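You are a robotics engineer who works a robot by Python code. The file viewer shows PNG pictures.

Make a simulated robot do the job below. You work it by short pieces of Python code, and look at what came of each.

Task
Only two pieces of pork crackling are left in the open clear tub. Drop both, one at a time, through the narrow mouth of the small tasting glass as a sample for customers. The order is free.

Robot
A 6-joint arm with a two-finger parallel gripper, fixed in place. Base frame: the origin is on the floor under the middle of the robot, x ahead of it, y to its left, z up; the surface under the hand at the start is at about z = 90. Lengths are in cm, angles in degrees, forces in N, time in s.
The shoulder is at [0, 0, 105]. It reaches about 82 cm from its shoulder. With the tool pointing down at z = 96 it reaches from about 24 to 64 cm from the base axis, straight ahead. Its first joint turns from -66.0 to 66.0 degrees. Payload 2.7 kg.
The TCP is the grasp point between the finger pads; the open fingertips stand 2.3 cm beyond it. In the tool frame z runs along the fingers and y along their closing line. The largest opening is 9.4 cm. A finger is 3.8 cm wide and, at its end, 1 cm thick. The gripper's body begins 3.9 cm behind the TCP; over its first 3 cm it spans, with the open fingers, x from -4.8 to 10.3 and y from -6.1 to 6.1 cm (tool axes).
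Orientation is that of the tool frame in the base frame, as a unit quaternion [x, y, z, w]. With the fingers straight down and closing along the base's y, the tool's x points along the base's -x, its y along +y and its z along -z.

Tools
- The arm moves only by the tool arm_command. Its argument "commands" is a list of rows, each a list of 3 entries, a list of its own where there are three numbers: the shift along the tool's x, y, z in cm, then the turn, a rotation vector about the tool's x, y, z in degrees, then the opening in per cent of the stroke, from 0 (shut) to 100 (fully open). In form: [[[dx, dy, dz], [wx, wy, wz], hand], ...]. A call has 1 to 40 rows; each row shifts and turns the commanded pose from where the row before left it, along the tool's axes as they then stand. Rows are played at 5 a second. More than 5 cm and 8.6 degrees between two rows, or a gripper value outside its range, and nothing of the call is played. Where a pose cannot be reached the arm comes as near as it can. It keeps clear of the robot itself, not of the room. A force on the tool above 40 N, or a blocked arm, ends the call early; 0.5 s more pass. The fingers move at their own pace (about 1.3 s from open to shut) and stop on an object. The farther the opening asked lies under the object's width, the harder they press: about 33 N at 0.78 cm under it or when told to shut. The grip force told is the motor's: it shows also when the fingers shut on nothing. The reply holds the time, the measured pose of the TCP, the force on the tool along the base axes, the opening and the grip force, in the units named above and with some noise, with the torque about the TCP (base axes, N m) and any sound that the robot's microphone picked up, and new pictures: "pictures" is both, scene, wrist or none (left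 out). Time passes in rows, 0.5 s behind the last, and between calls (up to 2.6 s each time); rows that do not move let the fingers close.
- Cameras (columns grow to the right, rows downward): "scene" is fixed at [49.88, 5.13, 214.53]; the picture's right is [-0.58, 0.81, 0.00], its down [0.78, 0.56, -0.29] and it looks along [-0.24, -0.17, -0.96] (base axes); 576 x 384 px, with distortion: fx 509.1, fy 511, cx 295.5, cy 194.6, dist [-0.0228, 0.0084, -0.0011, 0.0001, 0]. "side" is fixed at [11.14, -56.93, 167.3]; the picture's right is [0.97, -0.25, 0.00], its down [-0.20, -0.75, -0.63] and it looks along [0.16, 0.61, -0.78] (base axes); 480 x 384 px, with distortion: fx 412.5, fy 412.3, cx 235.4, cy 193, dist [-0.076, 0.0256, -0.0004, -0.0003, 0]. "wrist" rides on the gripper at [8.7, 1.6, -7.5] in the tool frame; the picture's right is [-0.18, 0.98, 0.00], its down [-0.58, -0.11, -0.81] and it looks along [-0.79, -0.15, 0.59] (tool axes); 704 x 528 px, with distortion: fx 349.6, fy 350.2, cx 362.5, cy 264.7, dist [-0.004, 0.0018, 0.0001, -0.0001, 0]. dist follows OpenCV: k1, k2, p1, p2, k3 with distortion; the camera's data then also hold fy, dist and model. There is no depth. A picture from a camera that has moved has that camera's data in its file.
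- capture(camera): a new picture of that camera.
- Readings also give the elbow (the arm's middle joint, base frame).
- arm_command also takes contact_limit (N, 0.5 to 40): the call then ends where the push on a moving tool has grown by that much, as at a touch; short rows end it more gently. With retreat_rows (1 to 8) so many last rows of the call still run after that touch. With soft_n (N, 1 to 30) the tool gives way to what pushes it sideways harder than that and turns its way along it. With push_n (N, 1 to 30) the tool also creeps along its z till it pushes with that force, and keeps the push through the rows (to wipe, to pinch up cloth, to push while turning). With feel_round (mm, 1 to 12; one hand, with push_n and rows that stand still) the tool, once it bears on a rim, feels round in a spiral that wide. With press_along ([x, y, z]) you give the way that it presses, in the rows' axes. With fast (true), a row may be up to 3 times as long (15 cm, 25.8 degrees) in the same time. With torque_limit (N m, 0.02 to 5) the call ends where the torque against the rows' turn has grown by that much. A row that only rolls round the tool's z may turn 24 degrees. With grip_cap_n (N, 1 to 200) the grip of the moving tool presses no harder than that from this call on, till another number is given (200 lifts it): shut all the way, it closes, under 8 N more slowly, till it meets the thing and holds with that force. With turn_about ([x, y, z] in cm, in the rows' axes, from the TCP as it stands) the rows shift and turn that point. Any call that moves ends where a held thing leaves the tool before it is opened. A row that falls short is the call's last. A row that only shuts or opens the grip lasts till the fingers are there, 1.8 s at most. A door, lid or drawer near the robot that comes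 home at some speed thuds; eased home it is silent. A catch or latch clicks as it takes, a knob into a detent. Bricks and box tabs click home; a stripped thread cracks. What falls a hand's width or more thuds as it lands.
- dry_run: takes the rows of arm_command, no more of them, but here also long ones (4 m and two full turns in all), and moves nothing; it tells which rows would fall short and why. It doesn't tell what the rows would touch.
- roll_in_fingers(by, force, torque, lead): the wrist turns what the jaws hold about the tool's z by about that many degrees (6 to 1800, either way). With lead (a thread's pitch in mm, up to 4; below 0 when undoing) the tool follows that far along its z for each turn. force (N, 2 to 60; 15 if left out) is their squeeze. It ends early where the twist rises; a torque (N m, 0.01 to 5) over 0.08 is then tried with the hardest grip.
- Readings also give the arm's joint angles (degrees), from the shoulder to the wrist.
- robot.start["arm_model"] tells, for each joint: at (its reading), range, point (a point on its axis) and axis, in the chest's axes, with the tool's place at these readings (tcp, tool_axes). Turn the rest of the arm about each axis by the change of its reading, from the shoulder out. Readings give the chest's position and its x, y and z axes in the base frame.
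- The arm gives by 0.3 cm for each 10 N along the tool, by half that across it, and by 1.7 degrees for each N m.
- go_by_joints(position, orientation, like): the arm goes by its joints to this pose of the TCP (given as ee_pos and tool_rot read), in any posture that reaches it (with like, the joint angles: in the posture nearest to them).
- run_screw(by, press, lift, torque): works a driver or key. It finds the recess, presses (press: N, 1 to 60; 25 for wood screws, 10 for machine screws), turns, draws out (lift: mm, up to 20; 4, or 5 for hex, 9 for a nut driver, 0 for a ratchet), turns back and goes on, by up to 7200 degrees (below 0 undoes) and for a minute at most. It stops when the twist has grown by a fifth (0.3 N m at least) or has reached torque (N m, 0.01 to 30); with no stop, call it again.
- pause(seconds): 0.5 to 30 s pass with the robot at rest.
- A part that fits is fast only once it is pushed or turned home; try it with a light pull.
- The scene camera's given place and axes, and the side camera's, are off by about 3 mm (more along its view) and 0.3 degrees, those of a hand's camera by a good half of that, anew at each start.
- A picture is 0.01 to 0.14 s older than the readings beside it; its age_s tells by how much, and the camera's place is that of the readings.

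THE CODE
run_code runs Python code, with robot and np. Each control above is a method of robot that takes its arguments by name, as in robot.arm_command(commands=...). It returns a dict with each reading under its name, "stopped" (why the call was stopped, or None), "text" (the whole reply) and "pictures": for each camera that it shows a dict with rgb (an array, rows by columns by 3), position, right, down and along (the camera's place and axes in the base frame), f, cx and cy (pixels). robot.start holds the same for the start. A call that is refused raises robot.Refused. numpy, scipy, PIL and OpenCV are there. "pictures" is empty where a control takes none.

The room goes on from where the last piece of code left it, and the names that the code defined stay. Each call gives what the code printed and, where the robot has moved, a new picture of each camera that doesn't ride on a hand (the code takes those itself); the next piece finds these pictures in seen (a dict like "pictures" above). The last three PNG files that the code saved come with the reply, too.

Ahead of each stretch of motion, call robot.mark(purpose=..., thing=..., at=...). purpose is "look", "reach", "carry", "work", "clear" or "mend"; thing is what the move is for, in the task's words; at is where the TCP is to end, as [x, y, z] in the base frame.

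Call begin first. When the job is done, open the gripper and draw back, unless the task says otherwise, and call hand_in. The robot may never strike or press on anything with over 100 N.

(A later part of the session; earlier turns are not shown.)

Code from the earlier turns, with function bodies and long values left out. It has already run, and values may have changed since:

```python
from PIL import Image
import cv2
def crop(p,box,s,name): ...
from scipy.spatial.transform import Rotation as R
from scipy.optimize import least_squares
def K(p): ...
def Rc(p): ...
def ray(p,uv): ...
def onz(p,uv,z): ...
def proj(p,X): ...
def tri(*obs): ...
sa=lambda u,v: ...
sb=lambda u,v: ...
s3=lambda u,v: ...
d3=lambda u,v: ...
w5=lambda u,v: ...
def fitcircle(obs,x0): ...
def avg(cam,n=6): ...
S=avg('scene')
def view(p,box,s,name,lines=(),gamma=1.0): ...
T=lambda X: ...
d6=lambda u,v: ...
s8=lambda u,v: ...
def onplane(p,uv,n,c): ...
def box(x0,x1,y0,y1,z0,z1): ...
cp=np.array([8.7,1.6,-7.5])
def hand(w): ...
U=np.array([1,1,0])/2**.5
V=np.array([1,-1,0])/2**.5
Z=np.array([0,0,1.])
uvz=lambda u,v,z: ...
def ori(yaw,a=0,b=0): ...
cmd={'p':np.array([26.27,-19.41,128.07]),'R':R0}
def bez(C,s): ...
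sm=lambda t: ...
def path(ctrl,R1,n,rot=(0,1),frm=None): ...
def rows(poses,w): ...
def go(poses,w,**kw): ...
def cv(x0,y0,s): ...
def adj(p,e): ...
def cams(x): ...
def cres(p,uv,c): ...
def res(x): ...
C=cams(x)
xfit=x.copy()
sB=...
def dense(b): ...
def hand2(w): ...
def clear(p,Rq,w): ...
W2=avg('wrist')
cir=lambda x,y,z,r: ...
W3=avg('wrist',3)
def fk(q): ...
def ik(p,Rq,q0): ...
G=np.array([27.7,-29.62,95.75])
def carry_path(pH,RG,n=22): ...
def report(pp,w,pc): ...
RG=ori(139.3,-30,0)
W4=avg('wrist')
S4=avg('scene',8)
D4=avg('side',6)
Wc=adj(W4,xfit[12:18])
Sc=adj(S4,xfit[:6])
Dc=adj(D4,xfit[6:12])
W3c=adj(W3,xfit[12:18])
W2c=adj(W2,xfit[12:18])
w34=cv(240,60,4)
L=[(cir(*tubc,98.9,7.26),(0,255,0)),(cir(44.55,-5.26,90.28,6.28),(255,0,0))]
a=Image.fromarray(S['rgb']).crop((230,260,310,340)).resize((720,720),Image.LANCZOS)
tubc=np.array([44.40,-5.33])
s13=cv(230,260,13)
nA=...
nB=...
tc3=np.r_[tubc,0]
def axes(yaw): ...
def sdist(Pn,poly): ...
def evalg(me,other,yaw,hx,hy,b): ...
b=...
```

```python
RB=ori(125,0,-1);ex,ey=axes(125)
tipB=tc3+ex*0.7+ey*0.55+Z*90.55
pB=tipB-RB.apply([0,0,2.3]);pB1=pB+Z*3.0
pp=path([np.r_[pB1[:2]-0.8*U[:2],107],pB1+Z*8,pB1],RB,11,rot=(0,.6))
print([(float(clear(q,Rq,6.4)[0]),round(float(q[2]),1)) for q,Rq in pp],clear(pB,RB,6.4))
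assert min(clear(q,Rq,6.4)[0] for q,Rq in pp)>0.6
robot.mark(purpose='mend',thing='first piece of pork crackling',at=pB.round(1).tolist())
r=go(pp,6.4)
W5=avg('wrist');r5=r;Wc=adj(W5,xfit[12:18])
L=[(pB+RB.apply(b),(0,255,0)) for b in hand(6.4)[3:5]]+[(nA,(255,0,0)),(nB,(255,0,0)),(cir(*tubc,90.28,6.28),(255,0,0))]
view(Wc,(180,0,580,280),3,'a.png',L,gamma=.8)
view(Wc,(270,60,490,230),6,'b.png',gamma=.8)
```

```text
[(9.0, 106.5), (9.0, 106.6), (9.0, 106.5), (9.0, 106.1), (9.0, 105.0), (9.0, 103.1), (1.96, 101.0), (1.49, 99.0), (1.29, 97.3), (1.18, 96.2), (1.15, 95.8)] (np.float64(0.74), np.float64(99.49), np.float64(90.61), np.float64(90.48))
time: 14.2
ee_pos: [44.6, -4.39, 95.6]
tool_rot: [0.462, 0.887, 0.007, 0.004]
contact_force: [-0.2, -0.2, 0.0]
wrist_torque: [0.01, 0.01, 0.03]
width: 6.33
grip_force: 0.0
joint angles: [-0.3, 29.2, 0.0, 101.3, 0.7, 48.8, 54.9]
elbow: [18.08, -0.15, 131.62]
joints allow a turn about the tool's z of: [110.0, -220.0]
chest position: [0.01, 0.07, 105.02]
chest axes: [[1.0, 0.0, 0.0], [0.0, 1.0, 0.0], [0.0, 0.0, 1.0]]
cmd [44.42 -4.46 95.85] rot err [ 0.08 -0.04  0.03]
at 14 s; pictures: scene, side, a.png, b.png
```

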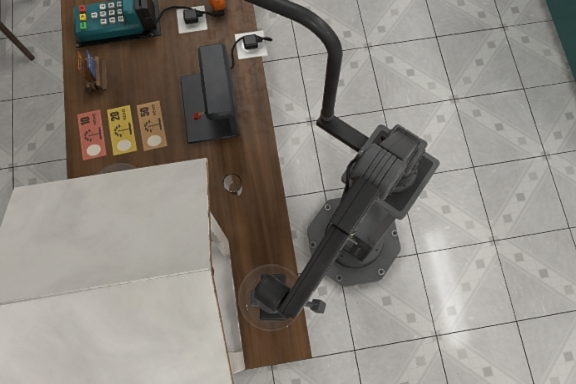

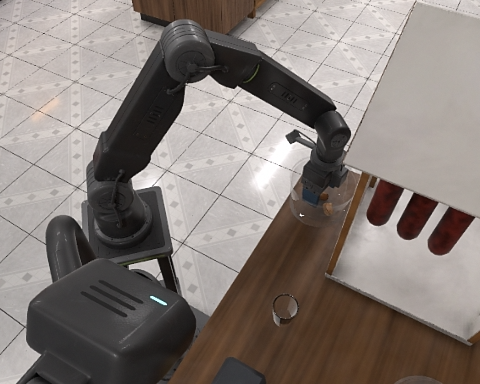

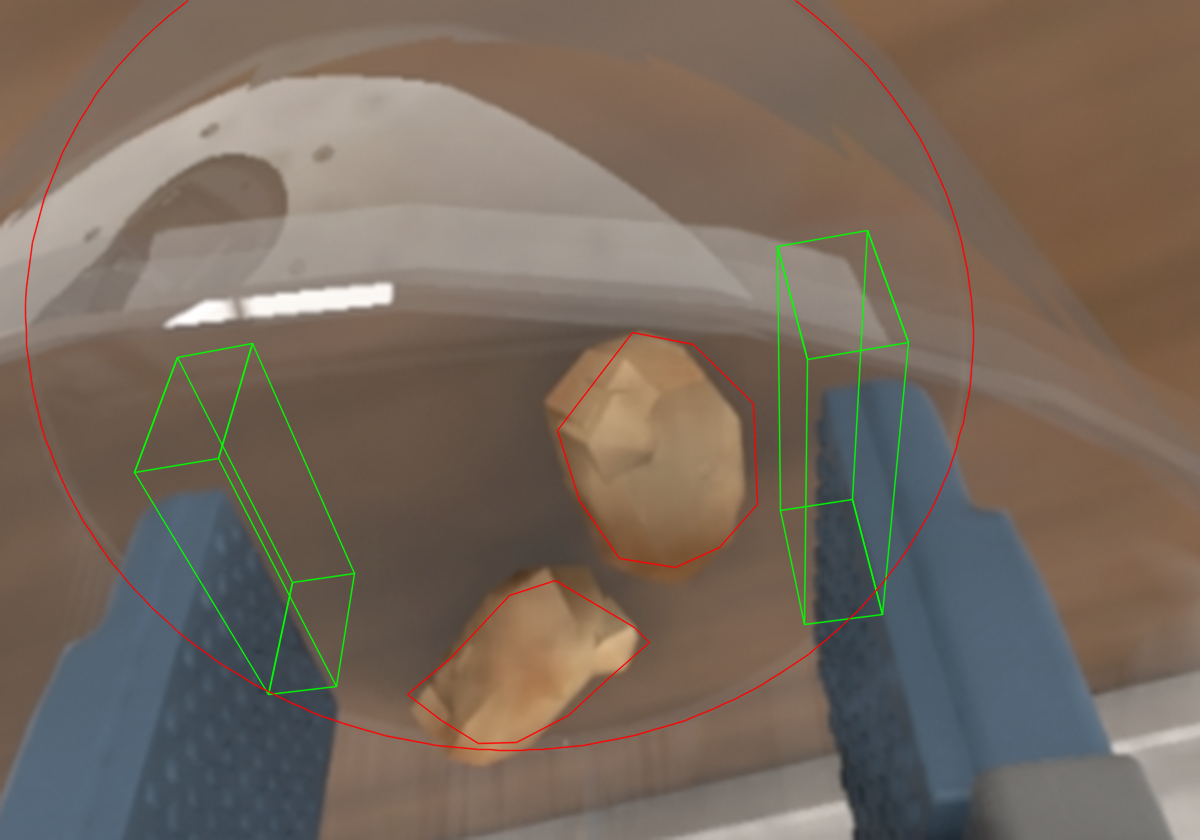

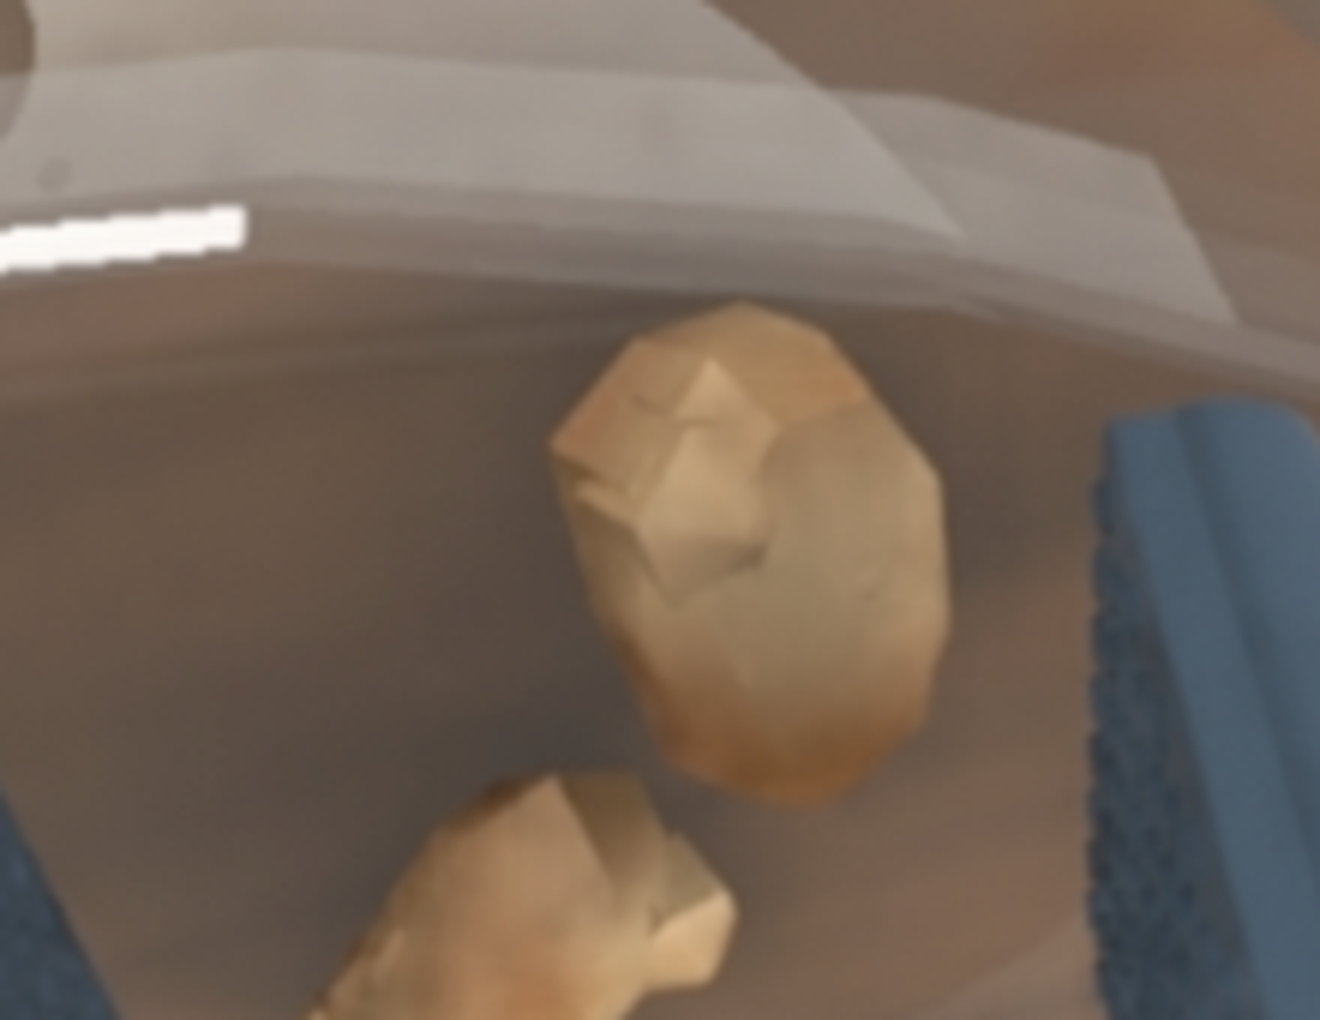

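```python
print(W5['position']-RB.apply(cp))
cmd['p']=np.array([44.58,-4.42,95.62])   # re-base my bookkeeping on the readings after the earlier stop
pBg=np.r_[pB[:2]+0.1*ex[:2],92.80]
robot.mark(purpose='reach',thing='first piece of pork crackling',at=pBg.round(1).tolist())
r=go(path([pBg],RB,7),6.4,contact_limit=3)
if not r['stopped']:
    r=go([(cmd['p'],cmd['R'])],0,grip_cap_n=10)
def watch(n=8):
    out=[robot.capture(camera='wrist') for _ in range(n)]
    print([(o.get('time'),o.get('width'),o.get('grip_force')) for o in out])
    return out[0]['pictures']['wrist'],out[-1]['pictures']['wrist']
Wa,W6=watch()
view(Wa,(250,80,490,280),5,'a.png',gamma=.8);view(W6,(250,80,490,280),5,'b.png',gamma=.8)
```

```text
[44.47689265 -4.63912814 95.60321844]
time: 16.1
ee_pos: [44.22, -4.54, 92.93]
tool_rot: [0.462, 0.887, 0.007, 0.004]
contact_force: [-0.1, 0.7, 0.5]
wrist_torque: [0.03, -0.01, -0.01]
width: 6.33
grip_force: 0.1
joint angles: [-0.3, 31.8, 0.0, 102.8, 0.7, 44.7, 54.8]
elbow: [19.39, 0.19, 130.74]
joints allow a turn about the tool's z of: [110.0, -220.0]
chest position: [0.01, 0.07, 105.02]
chest axes: [[1.0, 0.0, 0.0], [0.0, 1.0, 0.0], [0.0, 0.0, 1.0]]
cmd [44.36 -4.38 92.8 ] rot err [ 0.08 -0.04  0.03]
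time: 19.8
ee_pos: [44.22, -4.54, 92.92]
tool_rot: [0.462, 0.887, 0.007, 0.004]
contact_force: [0.1, -0.4, -0.4]
mean force: [0.1, 0.09, -0.23]
wrist_torque: [0.0, 0.0, -0.06]
width: 1.8
grip_force: 7.9
joint angles: [-0.3, 31.8, 0.0, 102.8, 0.7, 44.7, 54.8]
elbow: [19.39, 0.19, 130.74]
joints allow a turn about the tool's z of: [110.0, -220.0]
chest position: [0.01, 0.07, 105.02]
chest axes: [[1.0, 0.0, 0.0], [0.0, 1.0, 0.0], [0.0, 0.0, 1.0]]
cmd [44.36 -4.38 92.8 ] rot err [ 0.08 -0.04  0.03]
[(None, None, None), (None, None, None), (None, None, None), (None, None, None), (None, None, None), (None, None, None), (None, None, None), (None, None, None)]
at 20 s; pictures: scene, side, a.png, b.png
```

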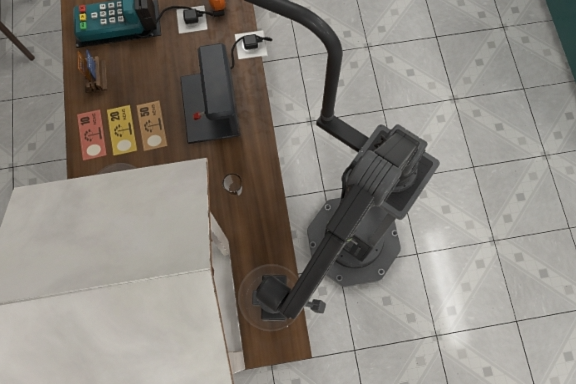

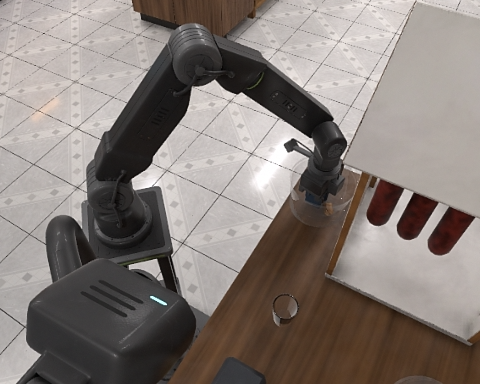

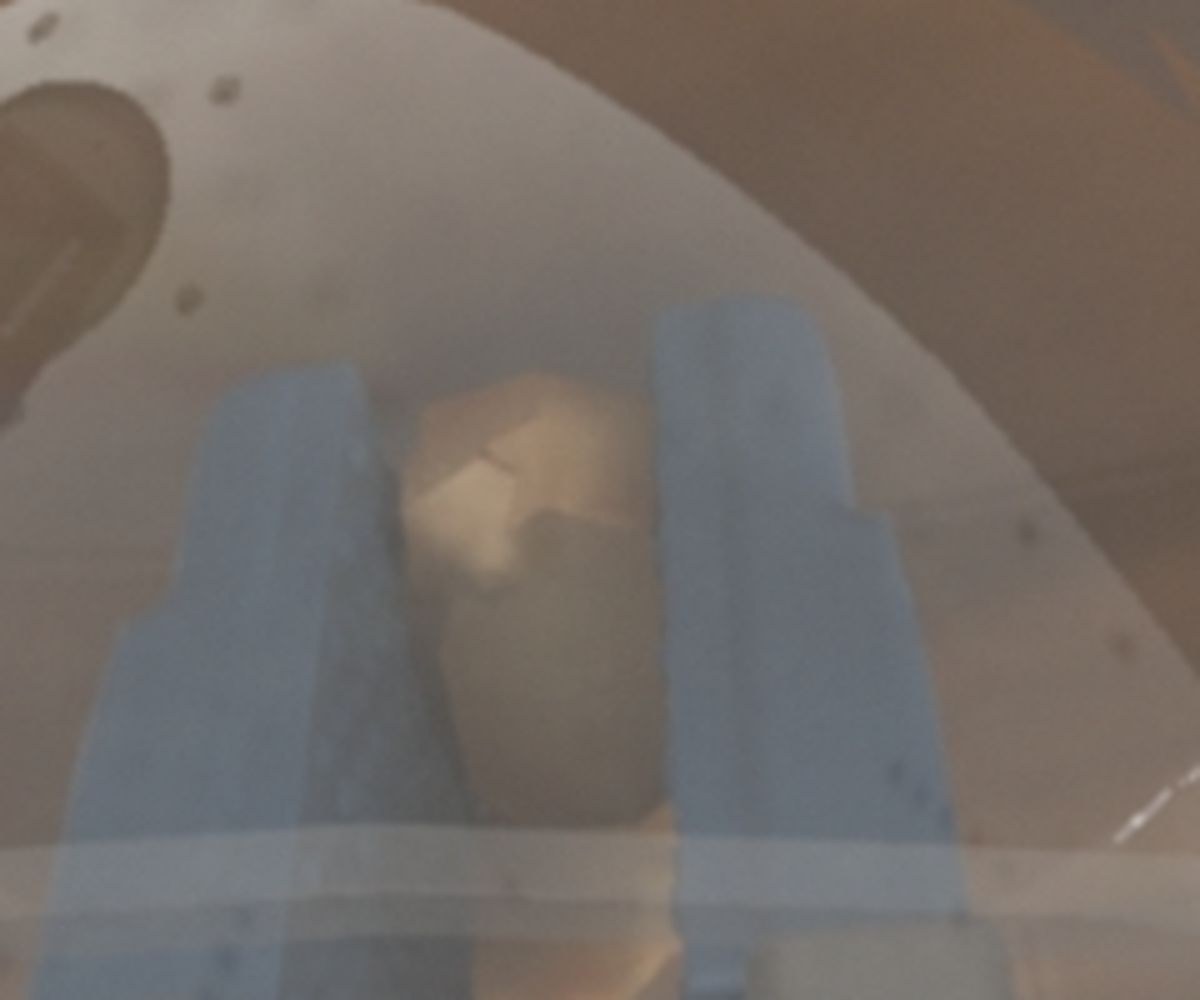

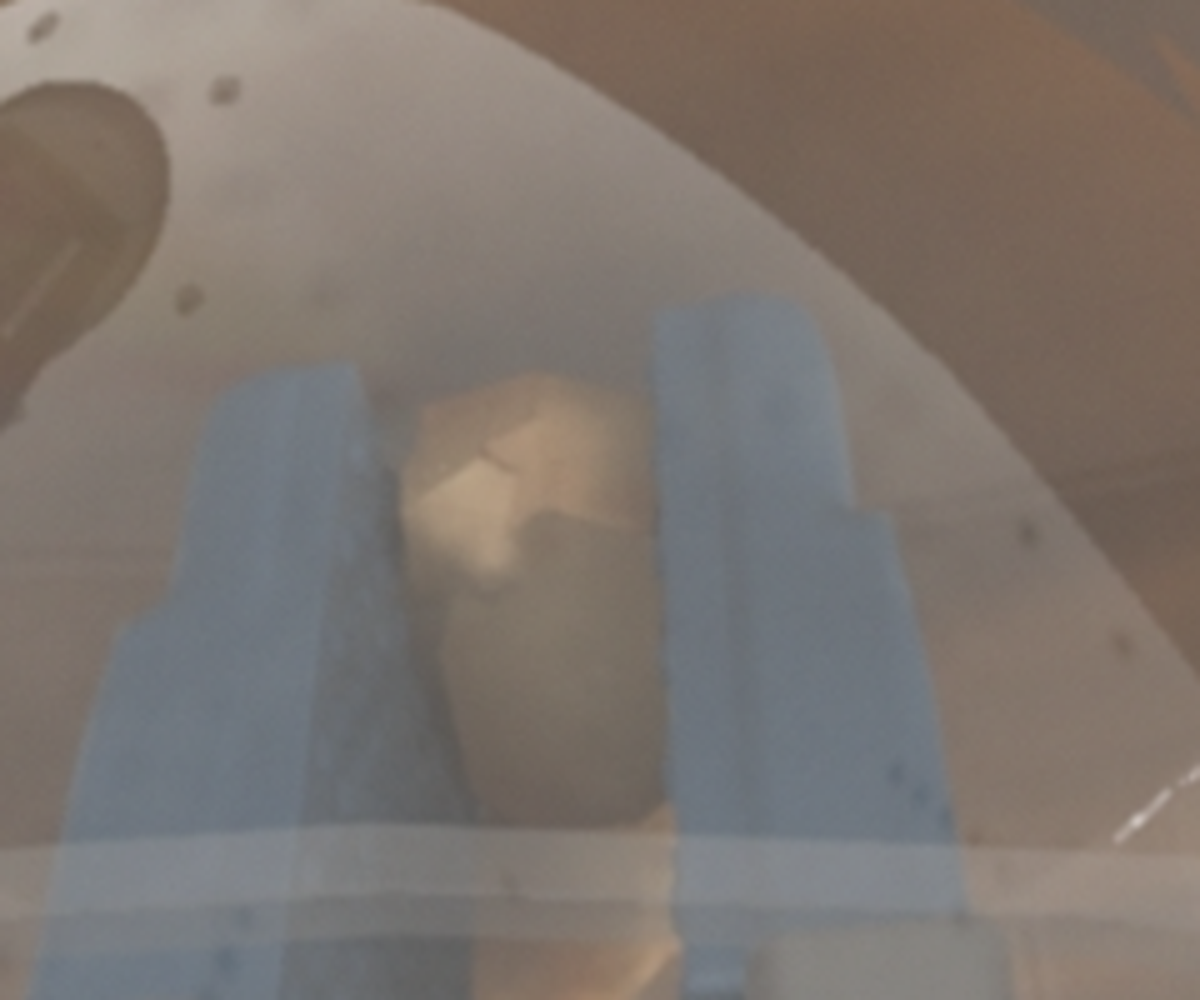

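```python
robot.mark(purpose='carry',thing='first piece of pork crackling',at=(G+Z*1.9-RG.apply([0,0,1.4])).round(1).tolist())
r=go(path([cmd['p']+Z*6],RB,7),0)
W7=avg('wrist',4);D7=avg('side',4);r7=r
view(W7,(250,80,490,280),5,'a.png',gamma=.8)
view(D7,(285,155,365,235),10,'b.png',gamma=.8)
```

```text
time: 21.5
ee_pos: [44.37, -4.35, 98.97]
tool_rot: [0.462, 0.887, 0.007, 0.004]
contact_force: [0.5, -0.2, 0.0]
wrist_torque: [0.02, -0.03, 0.01]
width: 1.79
grip_force: 7.5
joint angles: [-0.4, 25.9, 0.0, 99.8, 0.6, 53.5, 55.1]
elbow: [16.37, 0.17, 132.25]
joints allow a turn about the tool's z of: [110.0, -220.0]
chest position: [0.01, 0.07, 105.02]
chest axes: [[1.0, 0.0, 0.0], [0.0, 1.0, 0.0], [0.0, 0.0, 1.0]]
cmd [44.36 -4.38 98.8 ] rot err [ 0.08 -0.04  0.03]
at 22 s; pictures: scene, side, a.png, b.png
```

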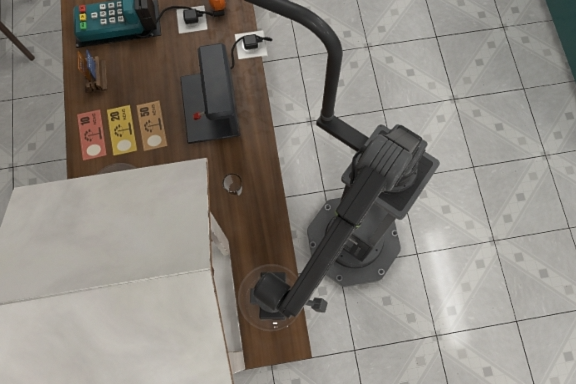

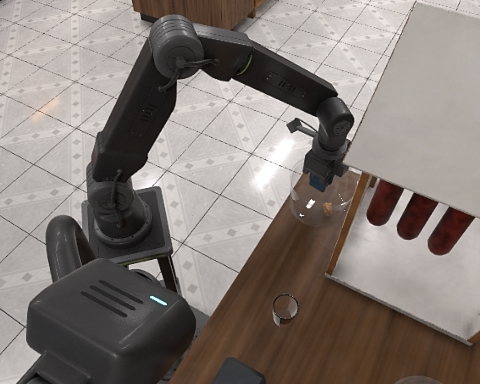

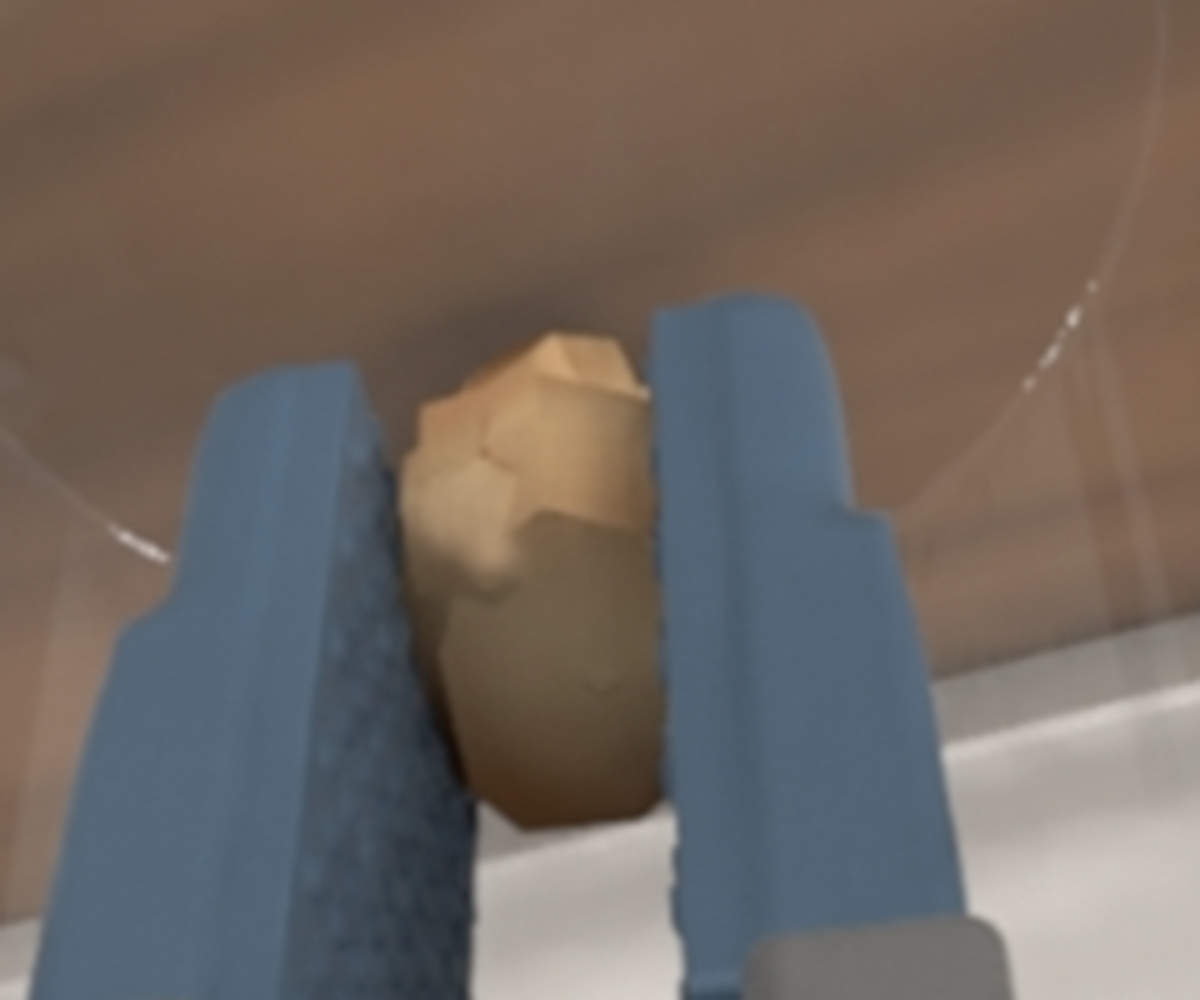

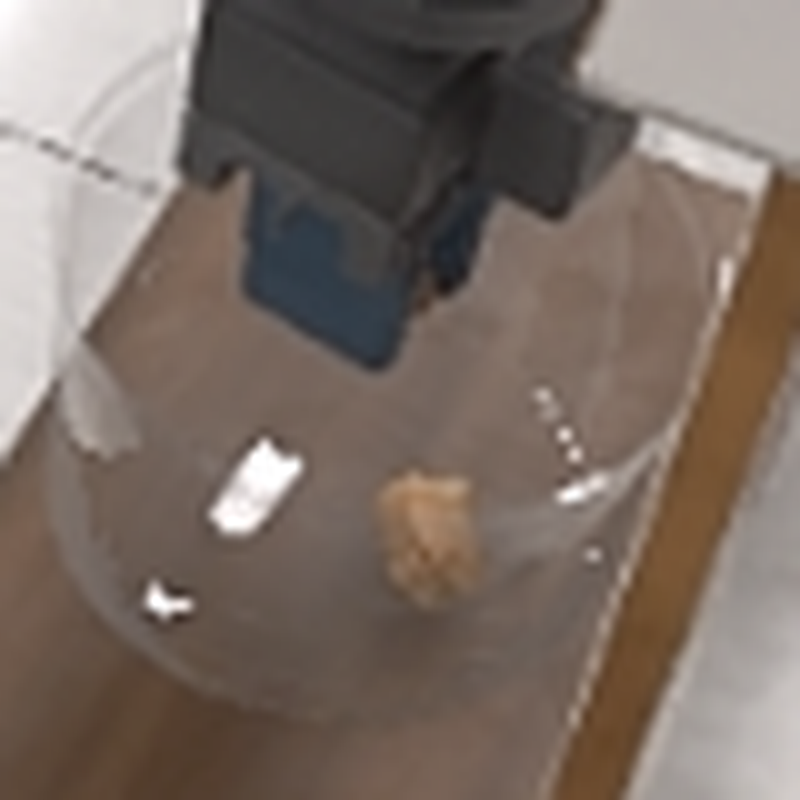

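```python
w75=cv(250,80,5);WTc=C['WT']
pcB=onz(WTc,w75(550,600),1.35);print(pcB,onz(WTc,w75(540,372),1.75),onz(WTc,w75(560,828),0.9))
pcB[1]=0
pH=G+Z*5.5-V*0.5-RG.apply(pcB)
pp=path([cmd['p']+Z*8,uvz(25,35.5,108),uvz(3,36.5,106),pH],RG,20,rot=(.12,1))
print([(float(clear(q,Rq,1.8)[0]),round(float(q@U),1),round(float(q[2]),1)) for q,Rq in pp])
r=go(pp,0)
W8=avg('wrist',4);S8=avg('scene',8);D8=avg('side',4);r8=r
Wc=adj(W8,xfit[12:18])
L=[(cir(*G,2.33),(0,255,0)),(cir(G[0],G[1],90,1.85),(255,0,0))]
view(Wc,(230,0,500,300),4,'a.png',L,gamma=.8)
view(Wc,(280,0,460,180),6,'b.png',gamma=.8)
view(adj(D8,xfit[6:12]),(230,250,320,340),10,'c.png',L,gamma=.7)
```

```text
[0.42510978 0.02625851 1.35      ] [1.88668118 0.2410203  1.75      ] [-1.36353944 -0.23784648  0.9       ]
[(3.27, 28.3, 99.1), (3.4, 28.2, 99.8), (3.61, 28.1, 100.9), (9.0, 27.8, 102.4), (9.0, 26.8, 104.0), (9.0, 25.1, 105.2), (9.0, 22.9, 105.9), (9.0, 20.5, 106.2), (9.0, 17.9, 106.3), (9.0, 15.3, 106.2), (9.0, 12.7, 106.0), (9.0, 10.1, 105.8), (9.0, 7.7, 105.4), (9.0, 5.5, 105.0), (9.0, 3.5, 104.5), (9.0, 1.7, 104.0), (9.0, 0.4, 103.5), (9.0, -0.6, 103.1), (9.0, -1.2, 102.8), (9.0, -1.4, 102.6)]
time: 25.8
ee_pos: [27.15, -28.96, 102.82]
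tool_rot: [0.336, 0.906, -0.092, 0.24]
contact_force: [0.1, 0.7, 0.7]
wrist_torque: [0.01, 0.0, 0.0]
width: 1.79
grip_force: 7.9
joint angles: [39.4, 3.5, 0.0, 128.2, -3.1, 18.5, 4.1]
elbow: [3.86, -3.02, 136.55]
joints allow a turn about the tool's z of: [170.0, -170.0]
chest position: [0.01, 0.07, 105.02]
chest axes: [[1.0, 0.0, 0.0], [0.0, 1.0, 0.0], [0.0, 0.0, 1.0]]
cmd [ 27.11 -29.07 102.63] rot err [ 0.31  0.21 -0.09]
at 26 s; pictures: scene, side, a.png, b.png, c.png
```

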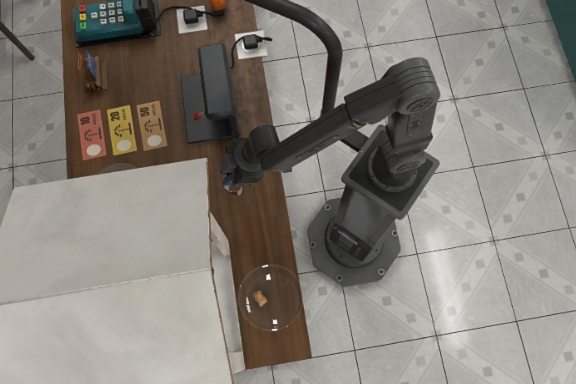

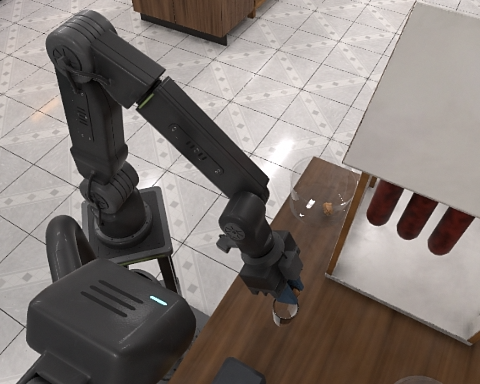

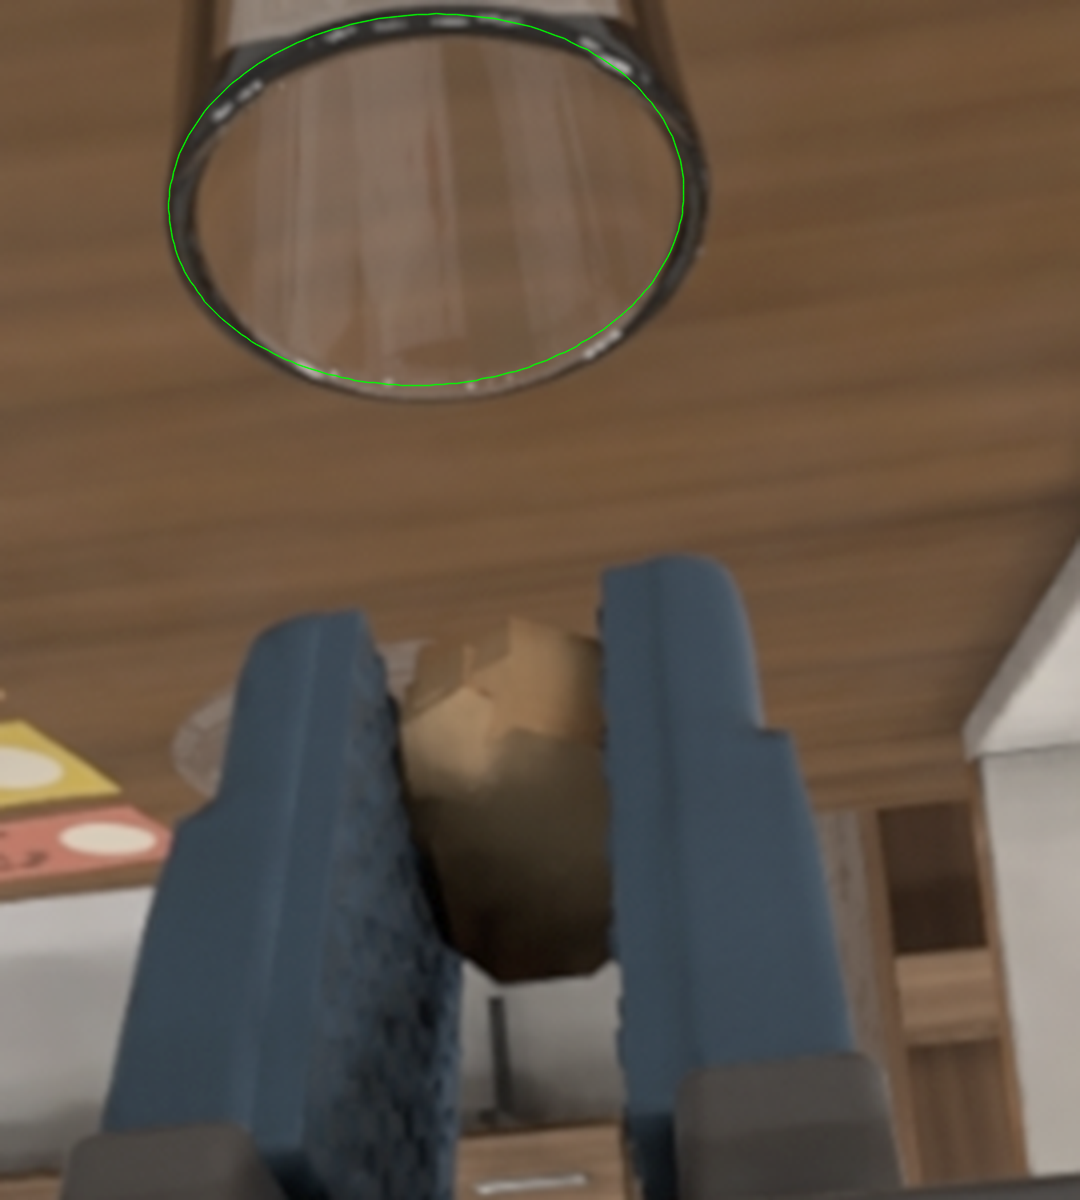

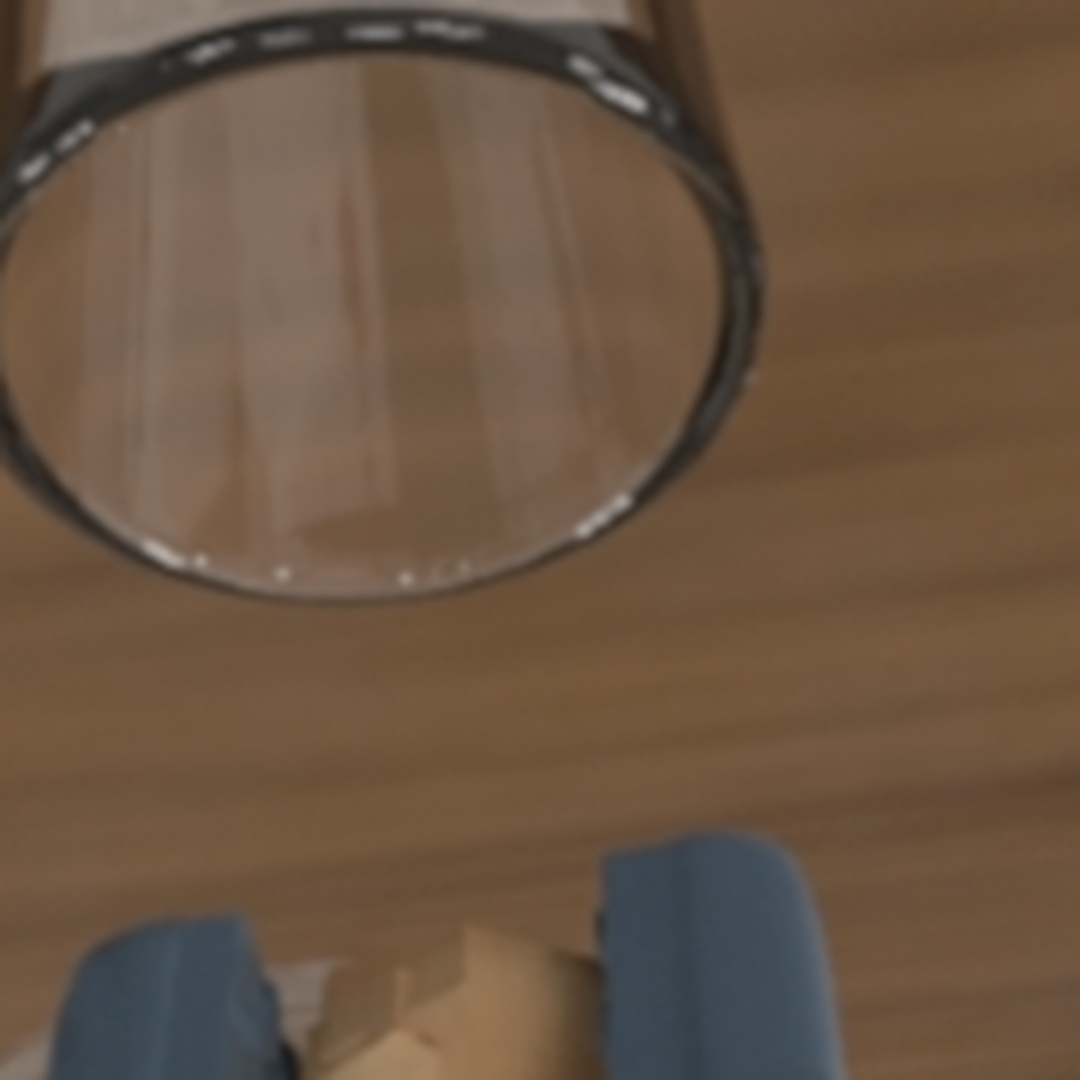

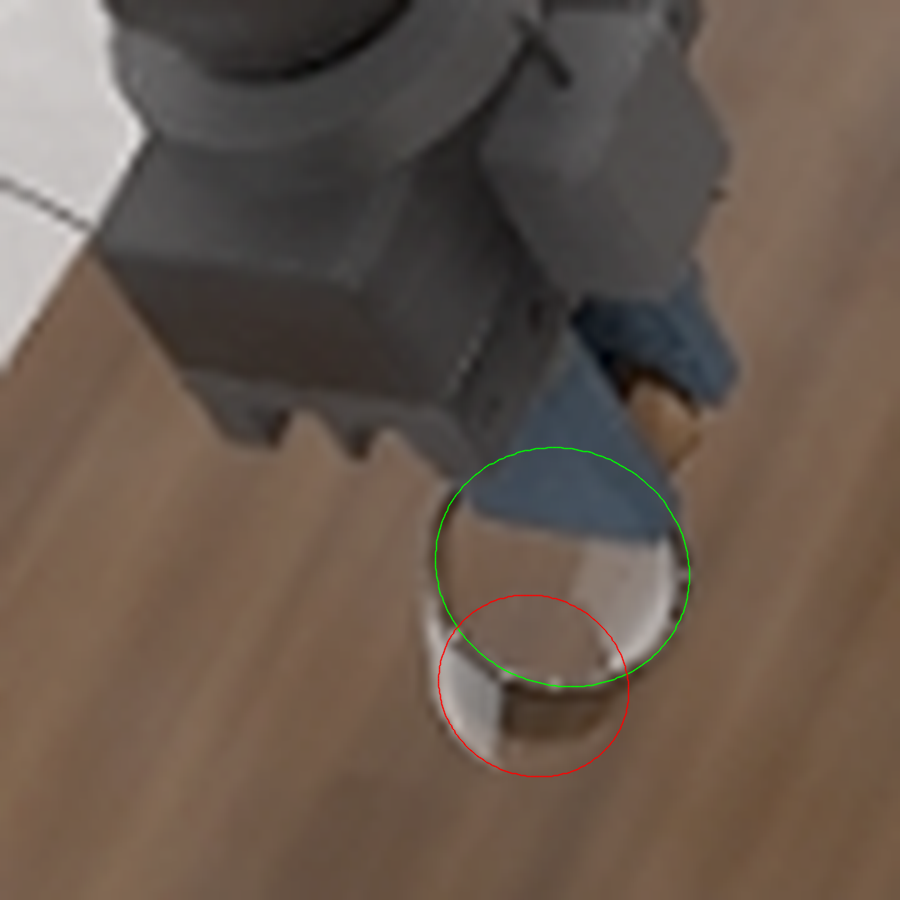

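```python
w84=cv(230,0,4)
p8=np.array(r8['ee_pos']);R8=R.from_quat(r8['tool_rot'])
def tocam(WTc,p,Rq):
    q=dict(WTc);q['position']=p+Rq.apply(WTc['position'])
    for k in('right','down','along'):q[k]=Rq.apply(WTc[k])
    return q
inner=[(197,215),(230,125),(320,60),(440,35),(570,55),(650,115),(678,195),(645,290),(580,350),(470,383),(390,383),(300,358),(230,300)]
outer=[(167,210),(440,6),(710,190),(670,295),(600,360),(430,403),(300,375),(210,310)]
for nm,cam_ in(('given',Wc),('via tcp',tocam(WTc,p8,R8))):
  for n,pl in(('in',inner),('out',outer)):
    for z in(95.55,95.75):
        ff=least_squares(lambda c:[cres(cam_,w84(*q),[c[0],c[1],z,c[2]]) for q in pl],[27.7,-29.6,2.3]);print(nm,n,z,ff.x.round(2),np.abs(ff.fun).max().round(1))
Dc=adj(D8,xfit[6:12]);Sc=adj(S8,xfit[:6]);d10=cv(230,250,10)
n=R8.apply([0,1,0])
for q in[(700,432),(672,465),(650,375),(685,400)]:
    print(R8.inv().apply(onplane(Dc,d10(*q),n,p8@n)-p8).round(2))
L=[(p8+R8.apply(b),(0,255,0)) for b in hand(1.8)[3:5]]
view(Dc,(265,270,315,320),18,'a.png',L,gamma=.6)
view(Sc,(210,160,260,205),18,'b.png',L,gamma=.6)
view(Sc,(230,260,310,340),12,'c.png',[(nA,(255,0,0)),(cir(*tubc,98.9,7.26),(0,255,0))],gamma=.8)
```

```text
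given in 95.55 [ 28.01 -29.82   2.27] 1.0
given in 95.75 [ 27.84 -29.62   2.22] 1.0
given out 95.55 [ 28.04 -29.83   2.54] 1.1
given out 95.75 [ 27.87 -29.63   2.48] 1.1
via tcp in 95.55 [ 27.93 -30.17   2.28] 1.0
via tcp in 95.75 [ 27.76 -29.97   2.24] 1.0
via tcp out 95.55 [ 27.96 -30.18   2.55] 1.2
via tcp out 95.75 [ 27.79 -29.98   2.5 ] 1.2
[-2.2  -0.    1.36]
[-1.15 -0.    2.58]
[-1.88  0.   -0.22]
[-2.3  -0.    0.41]
at 26 s; pictures: a.png, b.png, c.png
```

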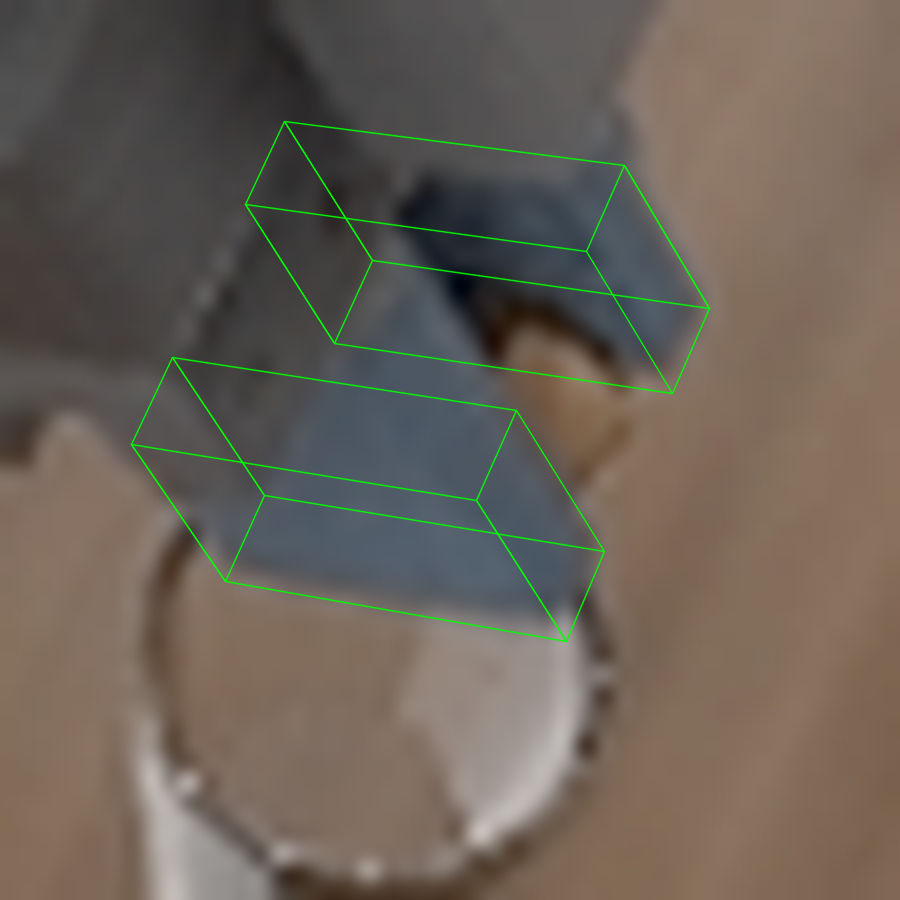

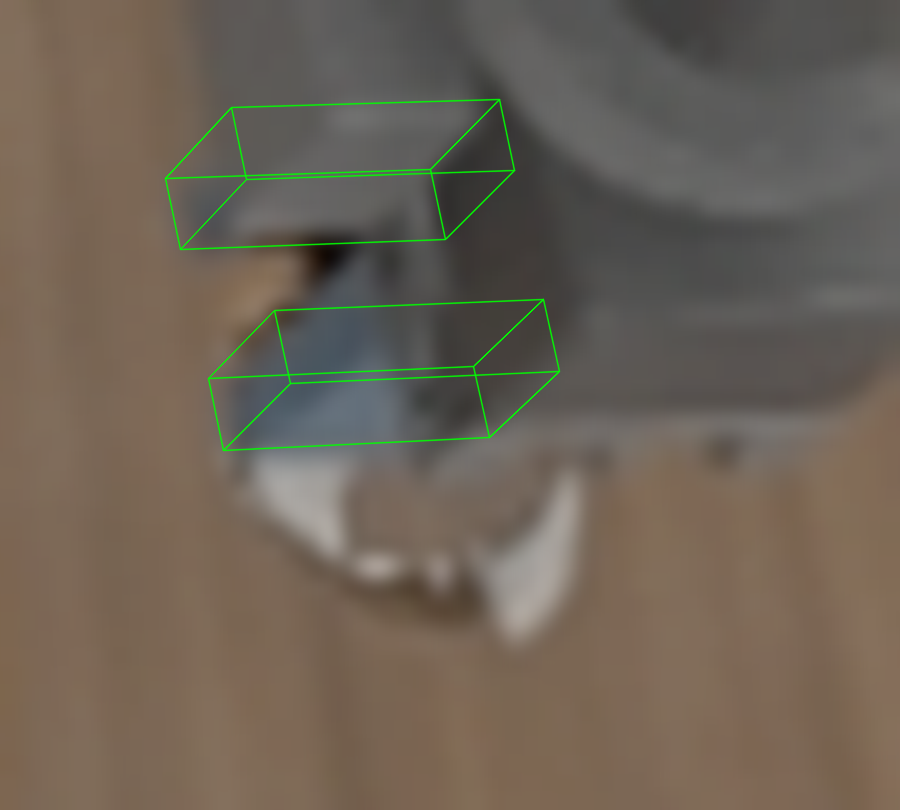

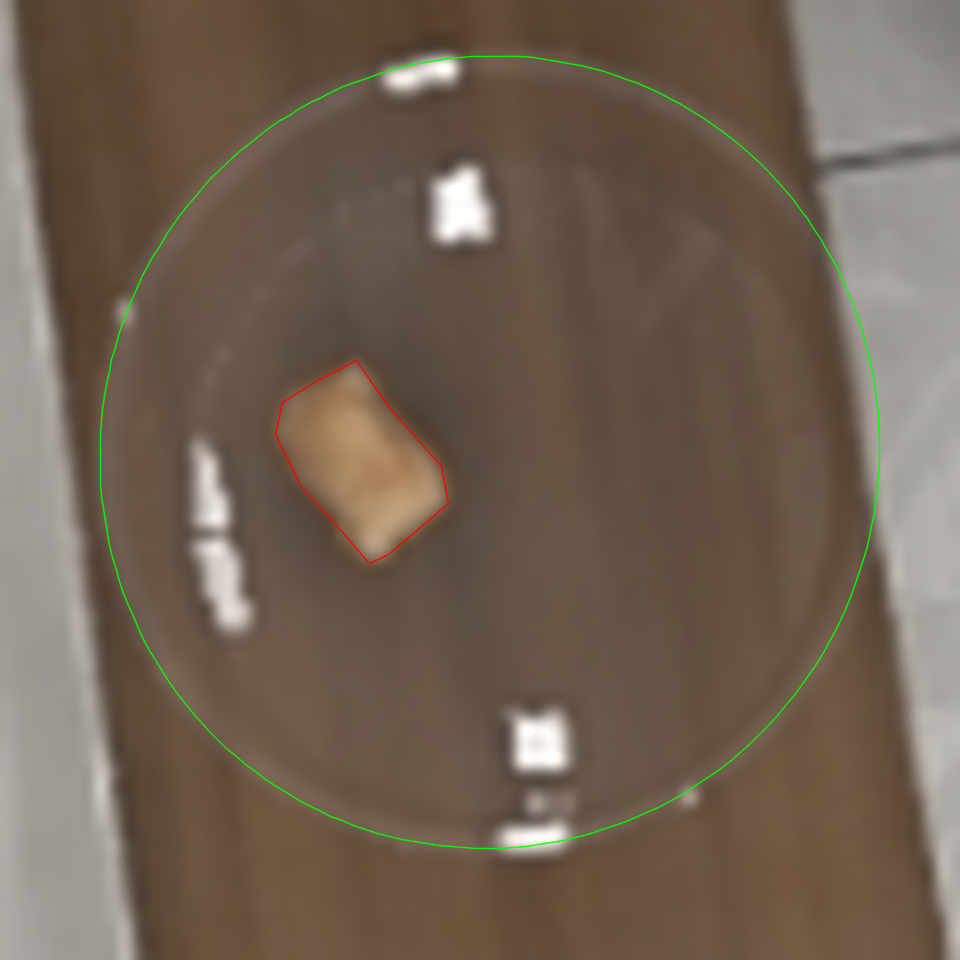

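```python
pcB=np.array([-0.05,0,1.65]);G2=np.array([27.72,-29.88,95.85])
d=G2+Z*1.95-(p8+R8.apply(pcB));print(d)
pRel=cmd['p']+d
robot.mark(purpose='carry',thing='first piece of pork crackling',at=pRel.round(1).tolist())
r=go(path([pRel+Z*1.5,pRel],RG,7),0,contact_limit=2.5)
W9=avg('wrist',4);S9=avg('scene',6);D9=avg('side',4);r9=r
p9=np.array(r['ee_pos']);R9=R.from_quat(r['tool_rot']);Wc=tocam(WTc,p9,R9)
c9=p9+R9.apply(pcB);print(c9)
L=[(cir(c9[0],c9[1],95.85,2.35),(0,255,0)),([c9],(255,0,0))]
view(Wc,(230,50,500,300),4,'a.png',L,gamma=.8)
view(adj(D9,xfit[6:12]),(260,280,315,335),16,'b.png',L,gamma=.6)
view(adj(S9,xfit[:6]),(210,160,260,205),18,'c.png',L,gamma=.6)
```

```text
[-0.07861492 -0.35047662 -3.61289595]
time: 27.9
ee_pos: [26.82, -29.51, 99.25]
tool_rot: [0.336, 0.906, -0.092, 0.24]
contact_force: [0.0, 0.0, -0.2]
wrist_torque: [-0.03, -0.01, -0.01]
width: 1.79
grip_force: 7.9
joint angles: [40.4, 8.8, 0.0, 130.0, -2.6, 11.5, 2.9]
elbow: [5.68, -5.23, 136.17]
joints allow a turn about the tool's z of: [170.0, -170.0]
chest position: [0.01, 0.07, 105.02]
chest axes: [[1.0, 0.0, 0.0], [0.0, 1.0, 0.0], [0.0, 0.0, 1.0]]
cmd [ 27.04 -29.42  99.02] rot err [ 0.31  0.21 -0.09]
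[ 27.46861492 -30.07952338  97.84289595]
at 28 s; pictures: scene, side, a.png, b.png, c.png
```

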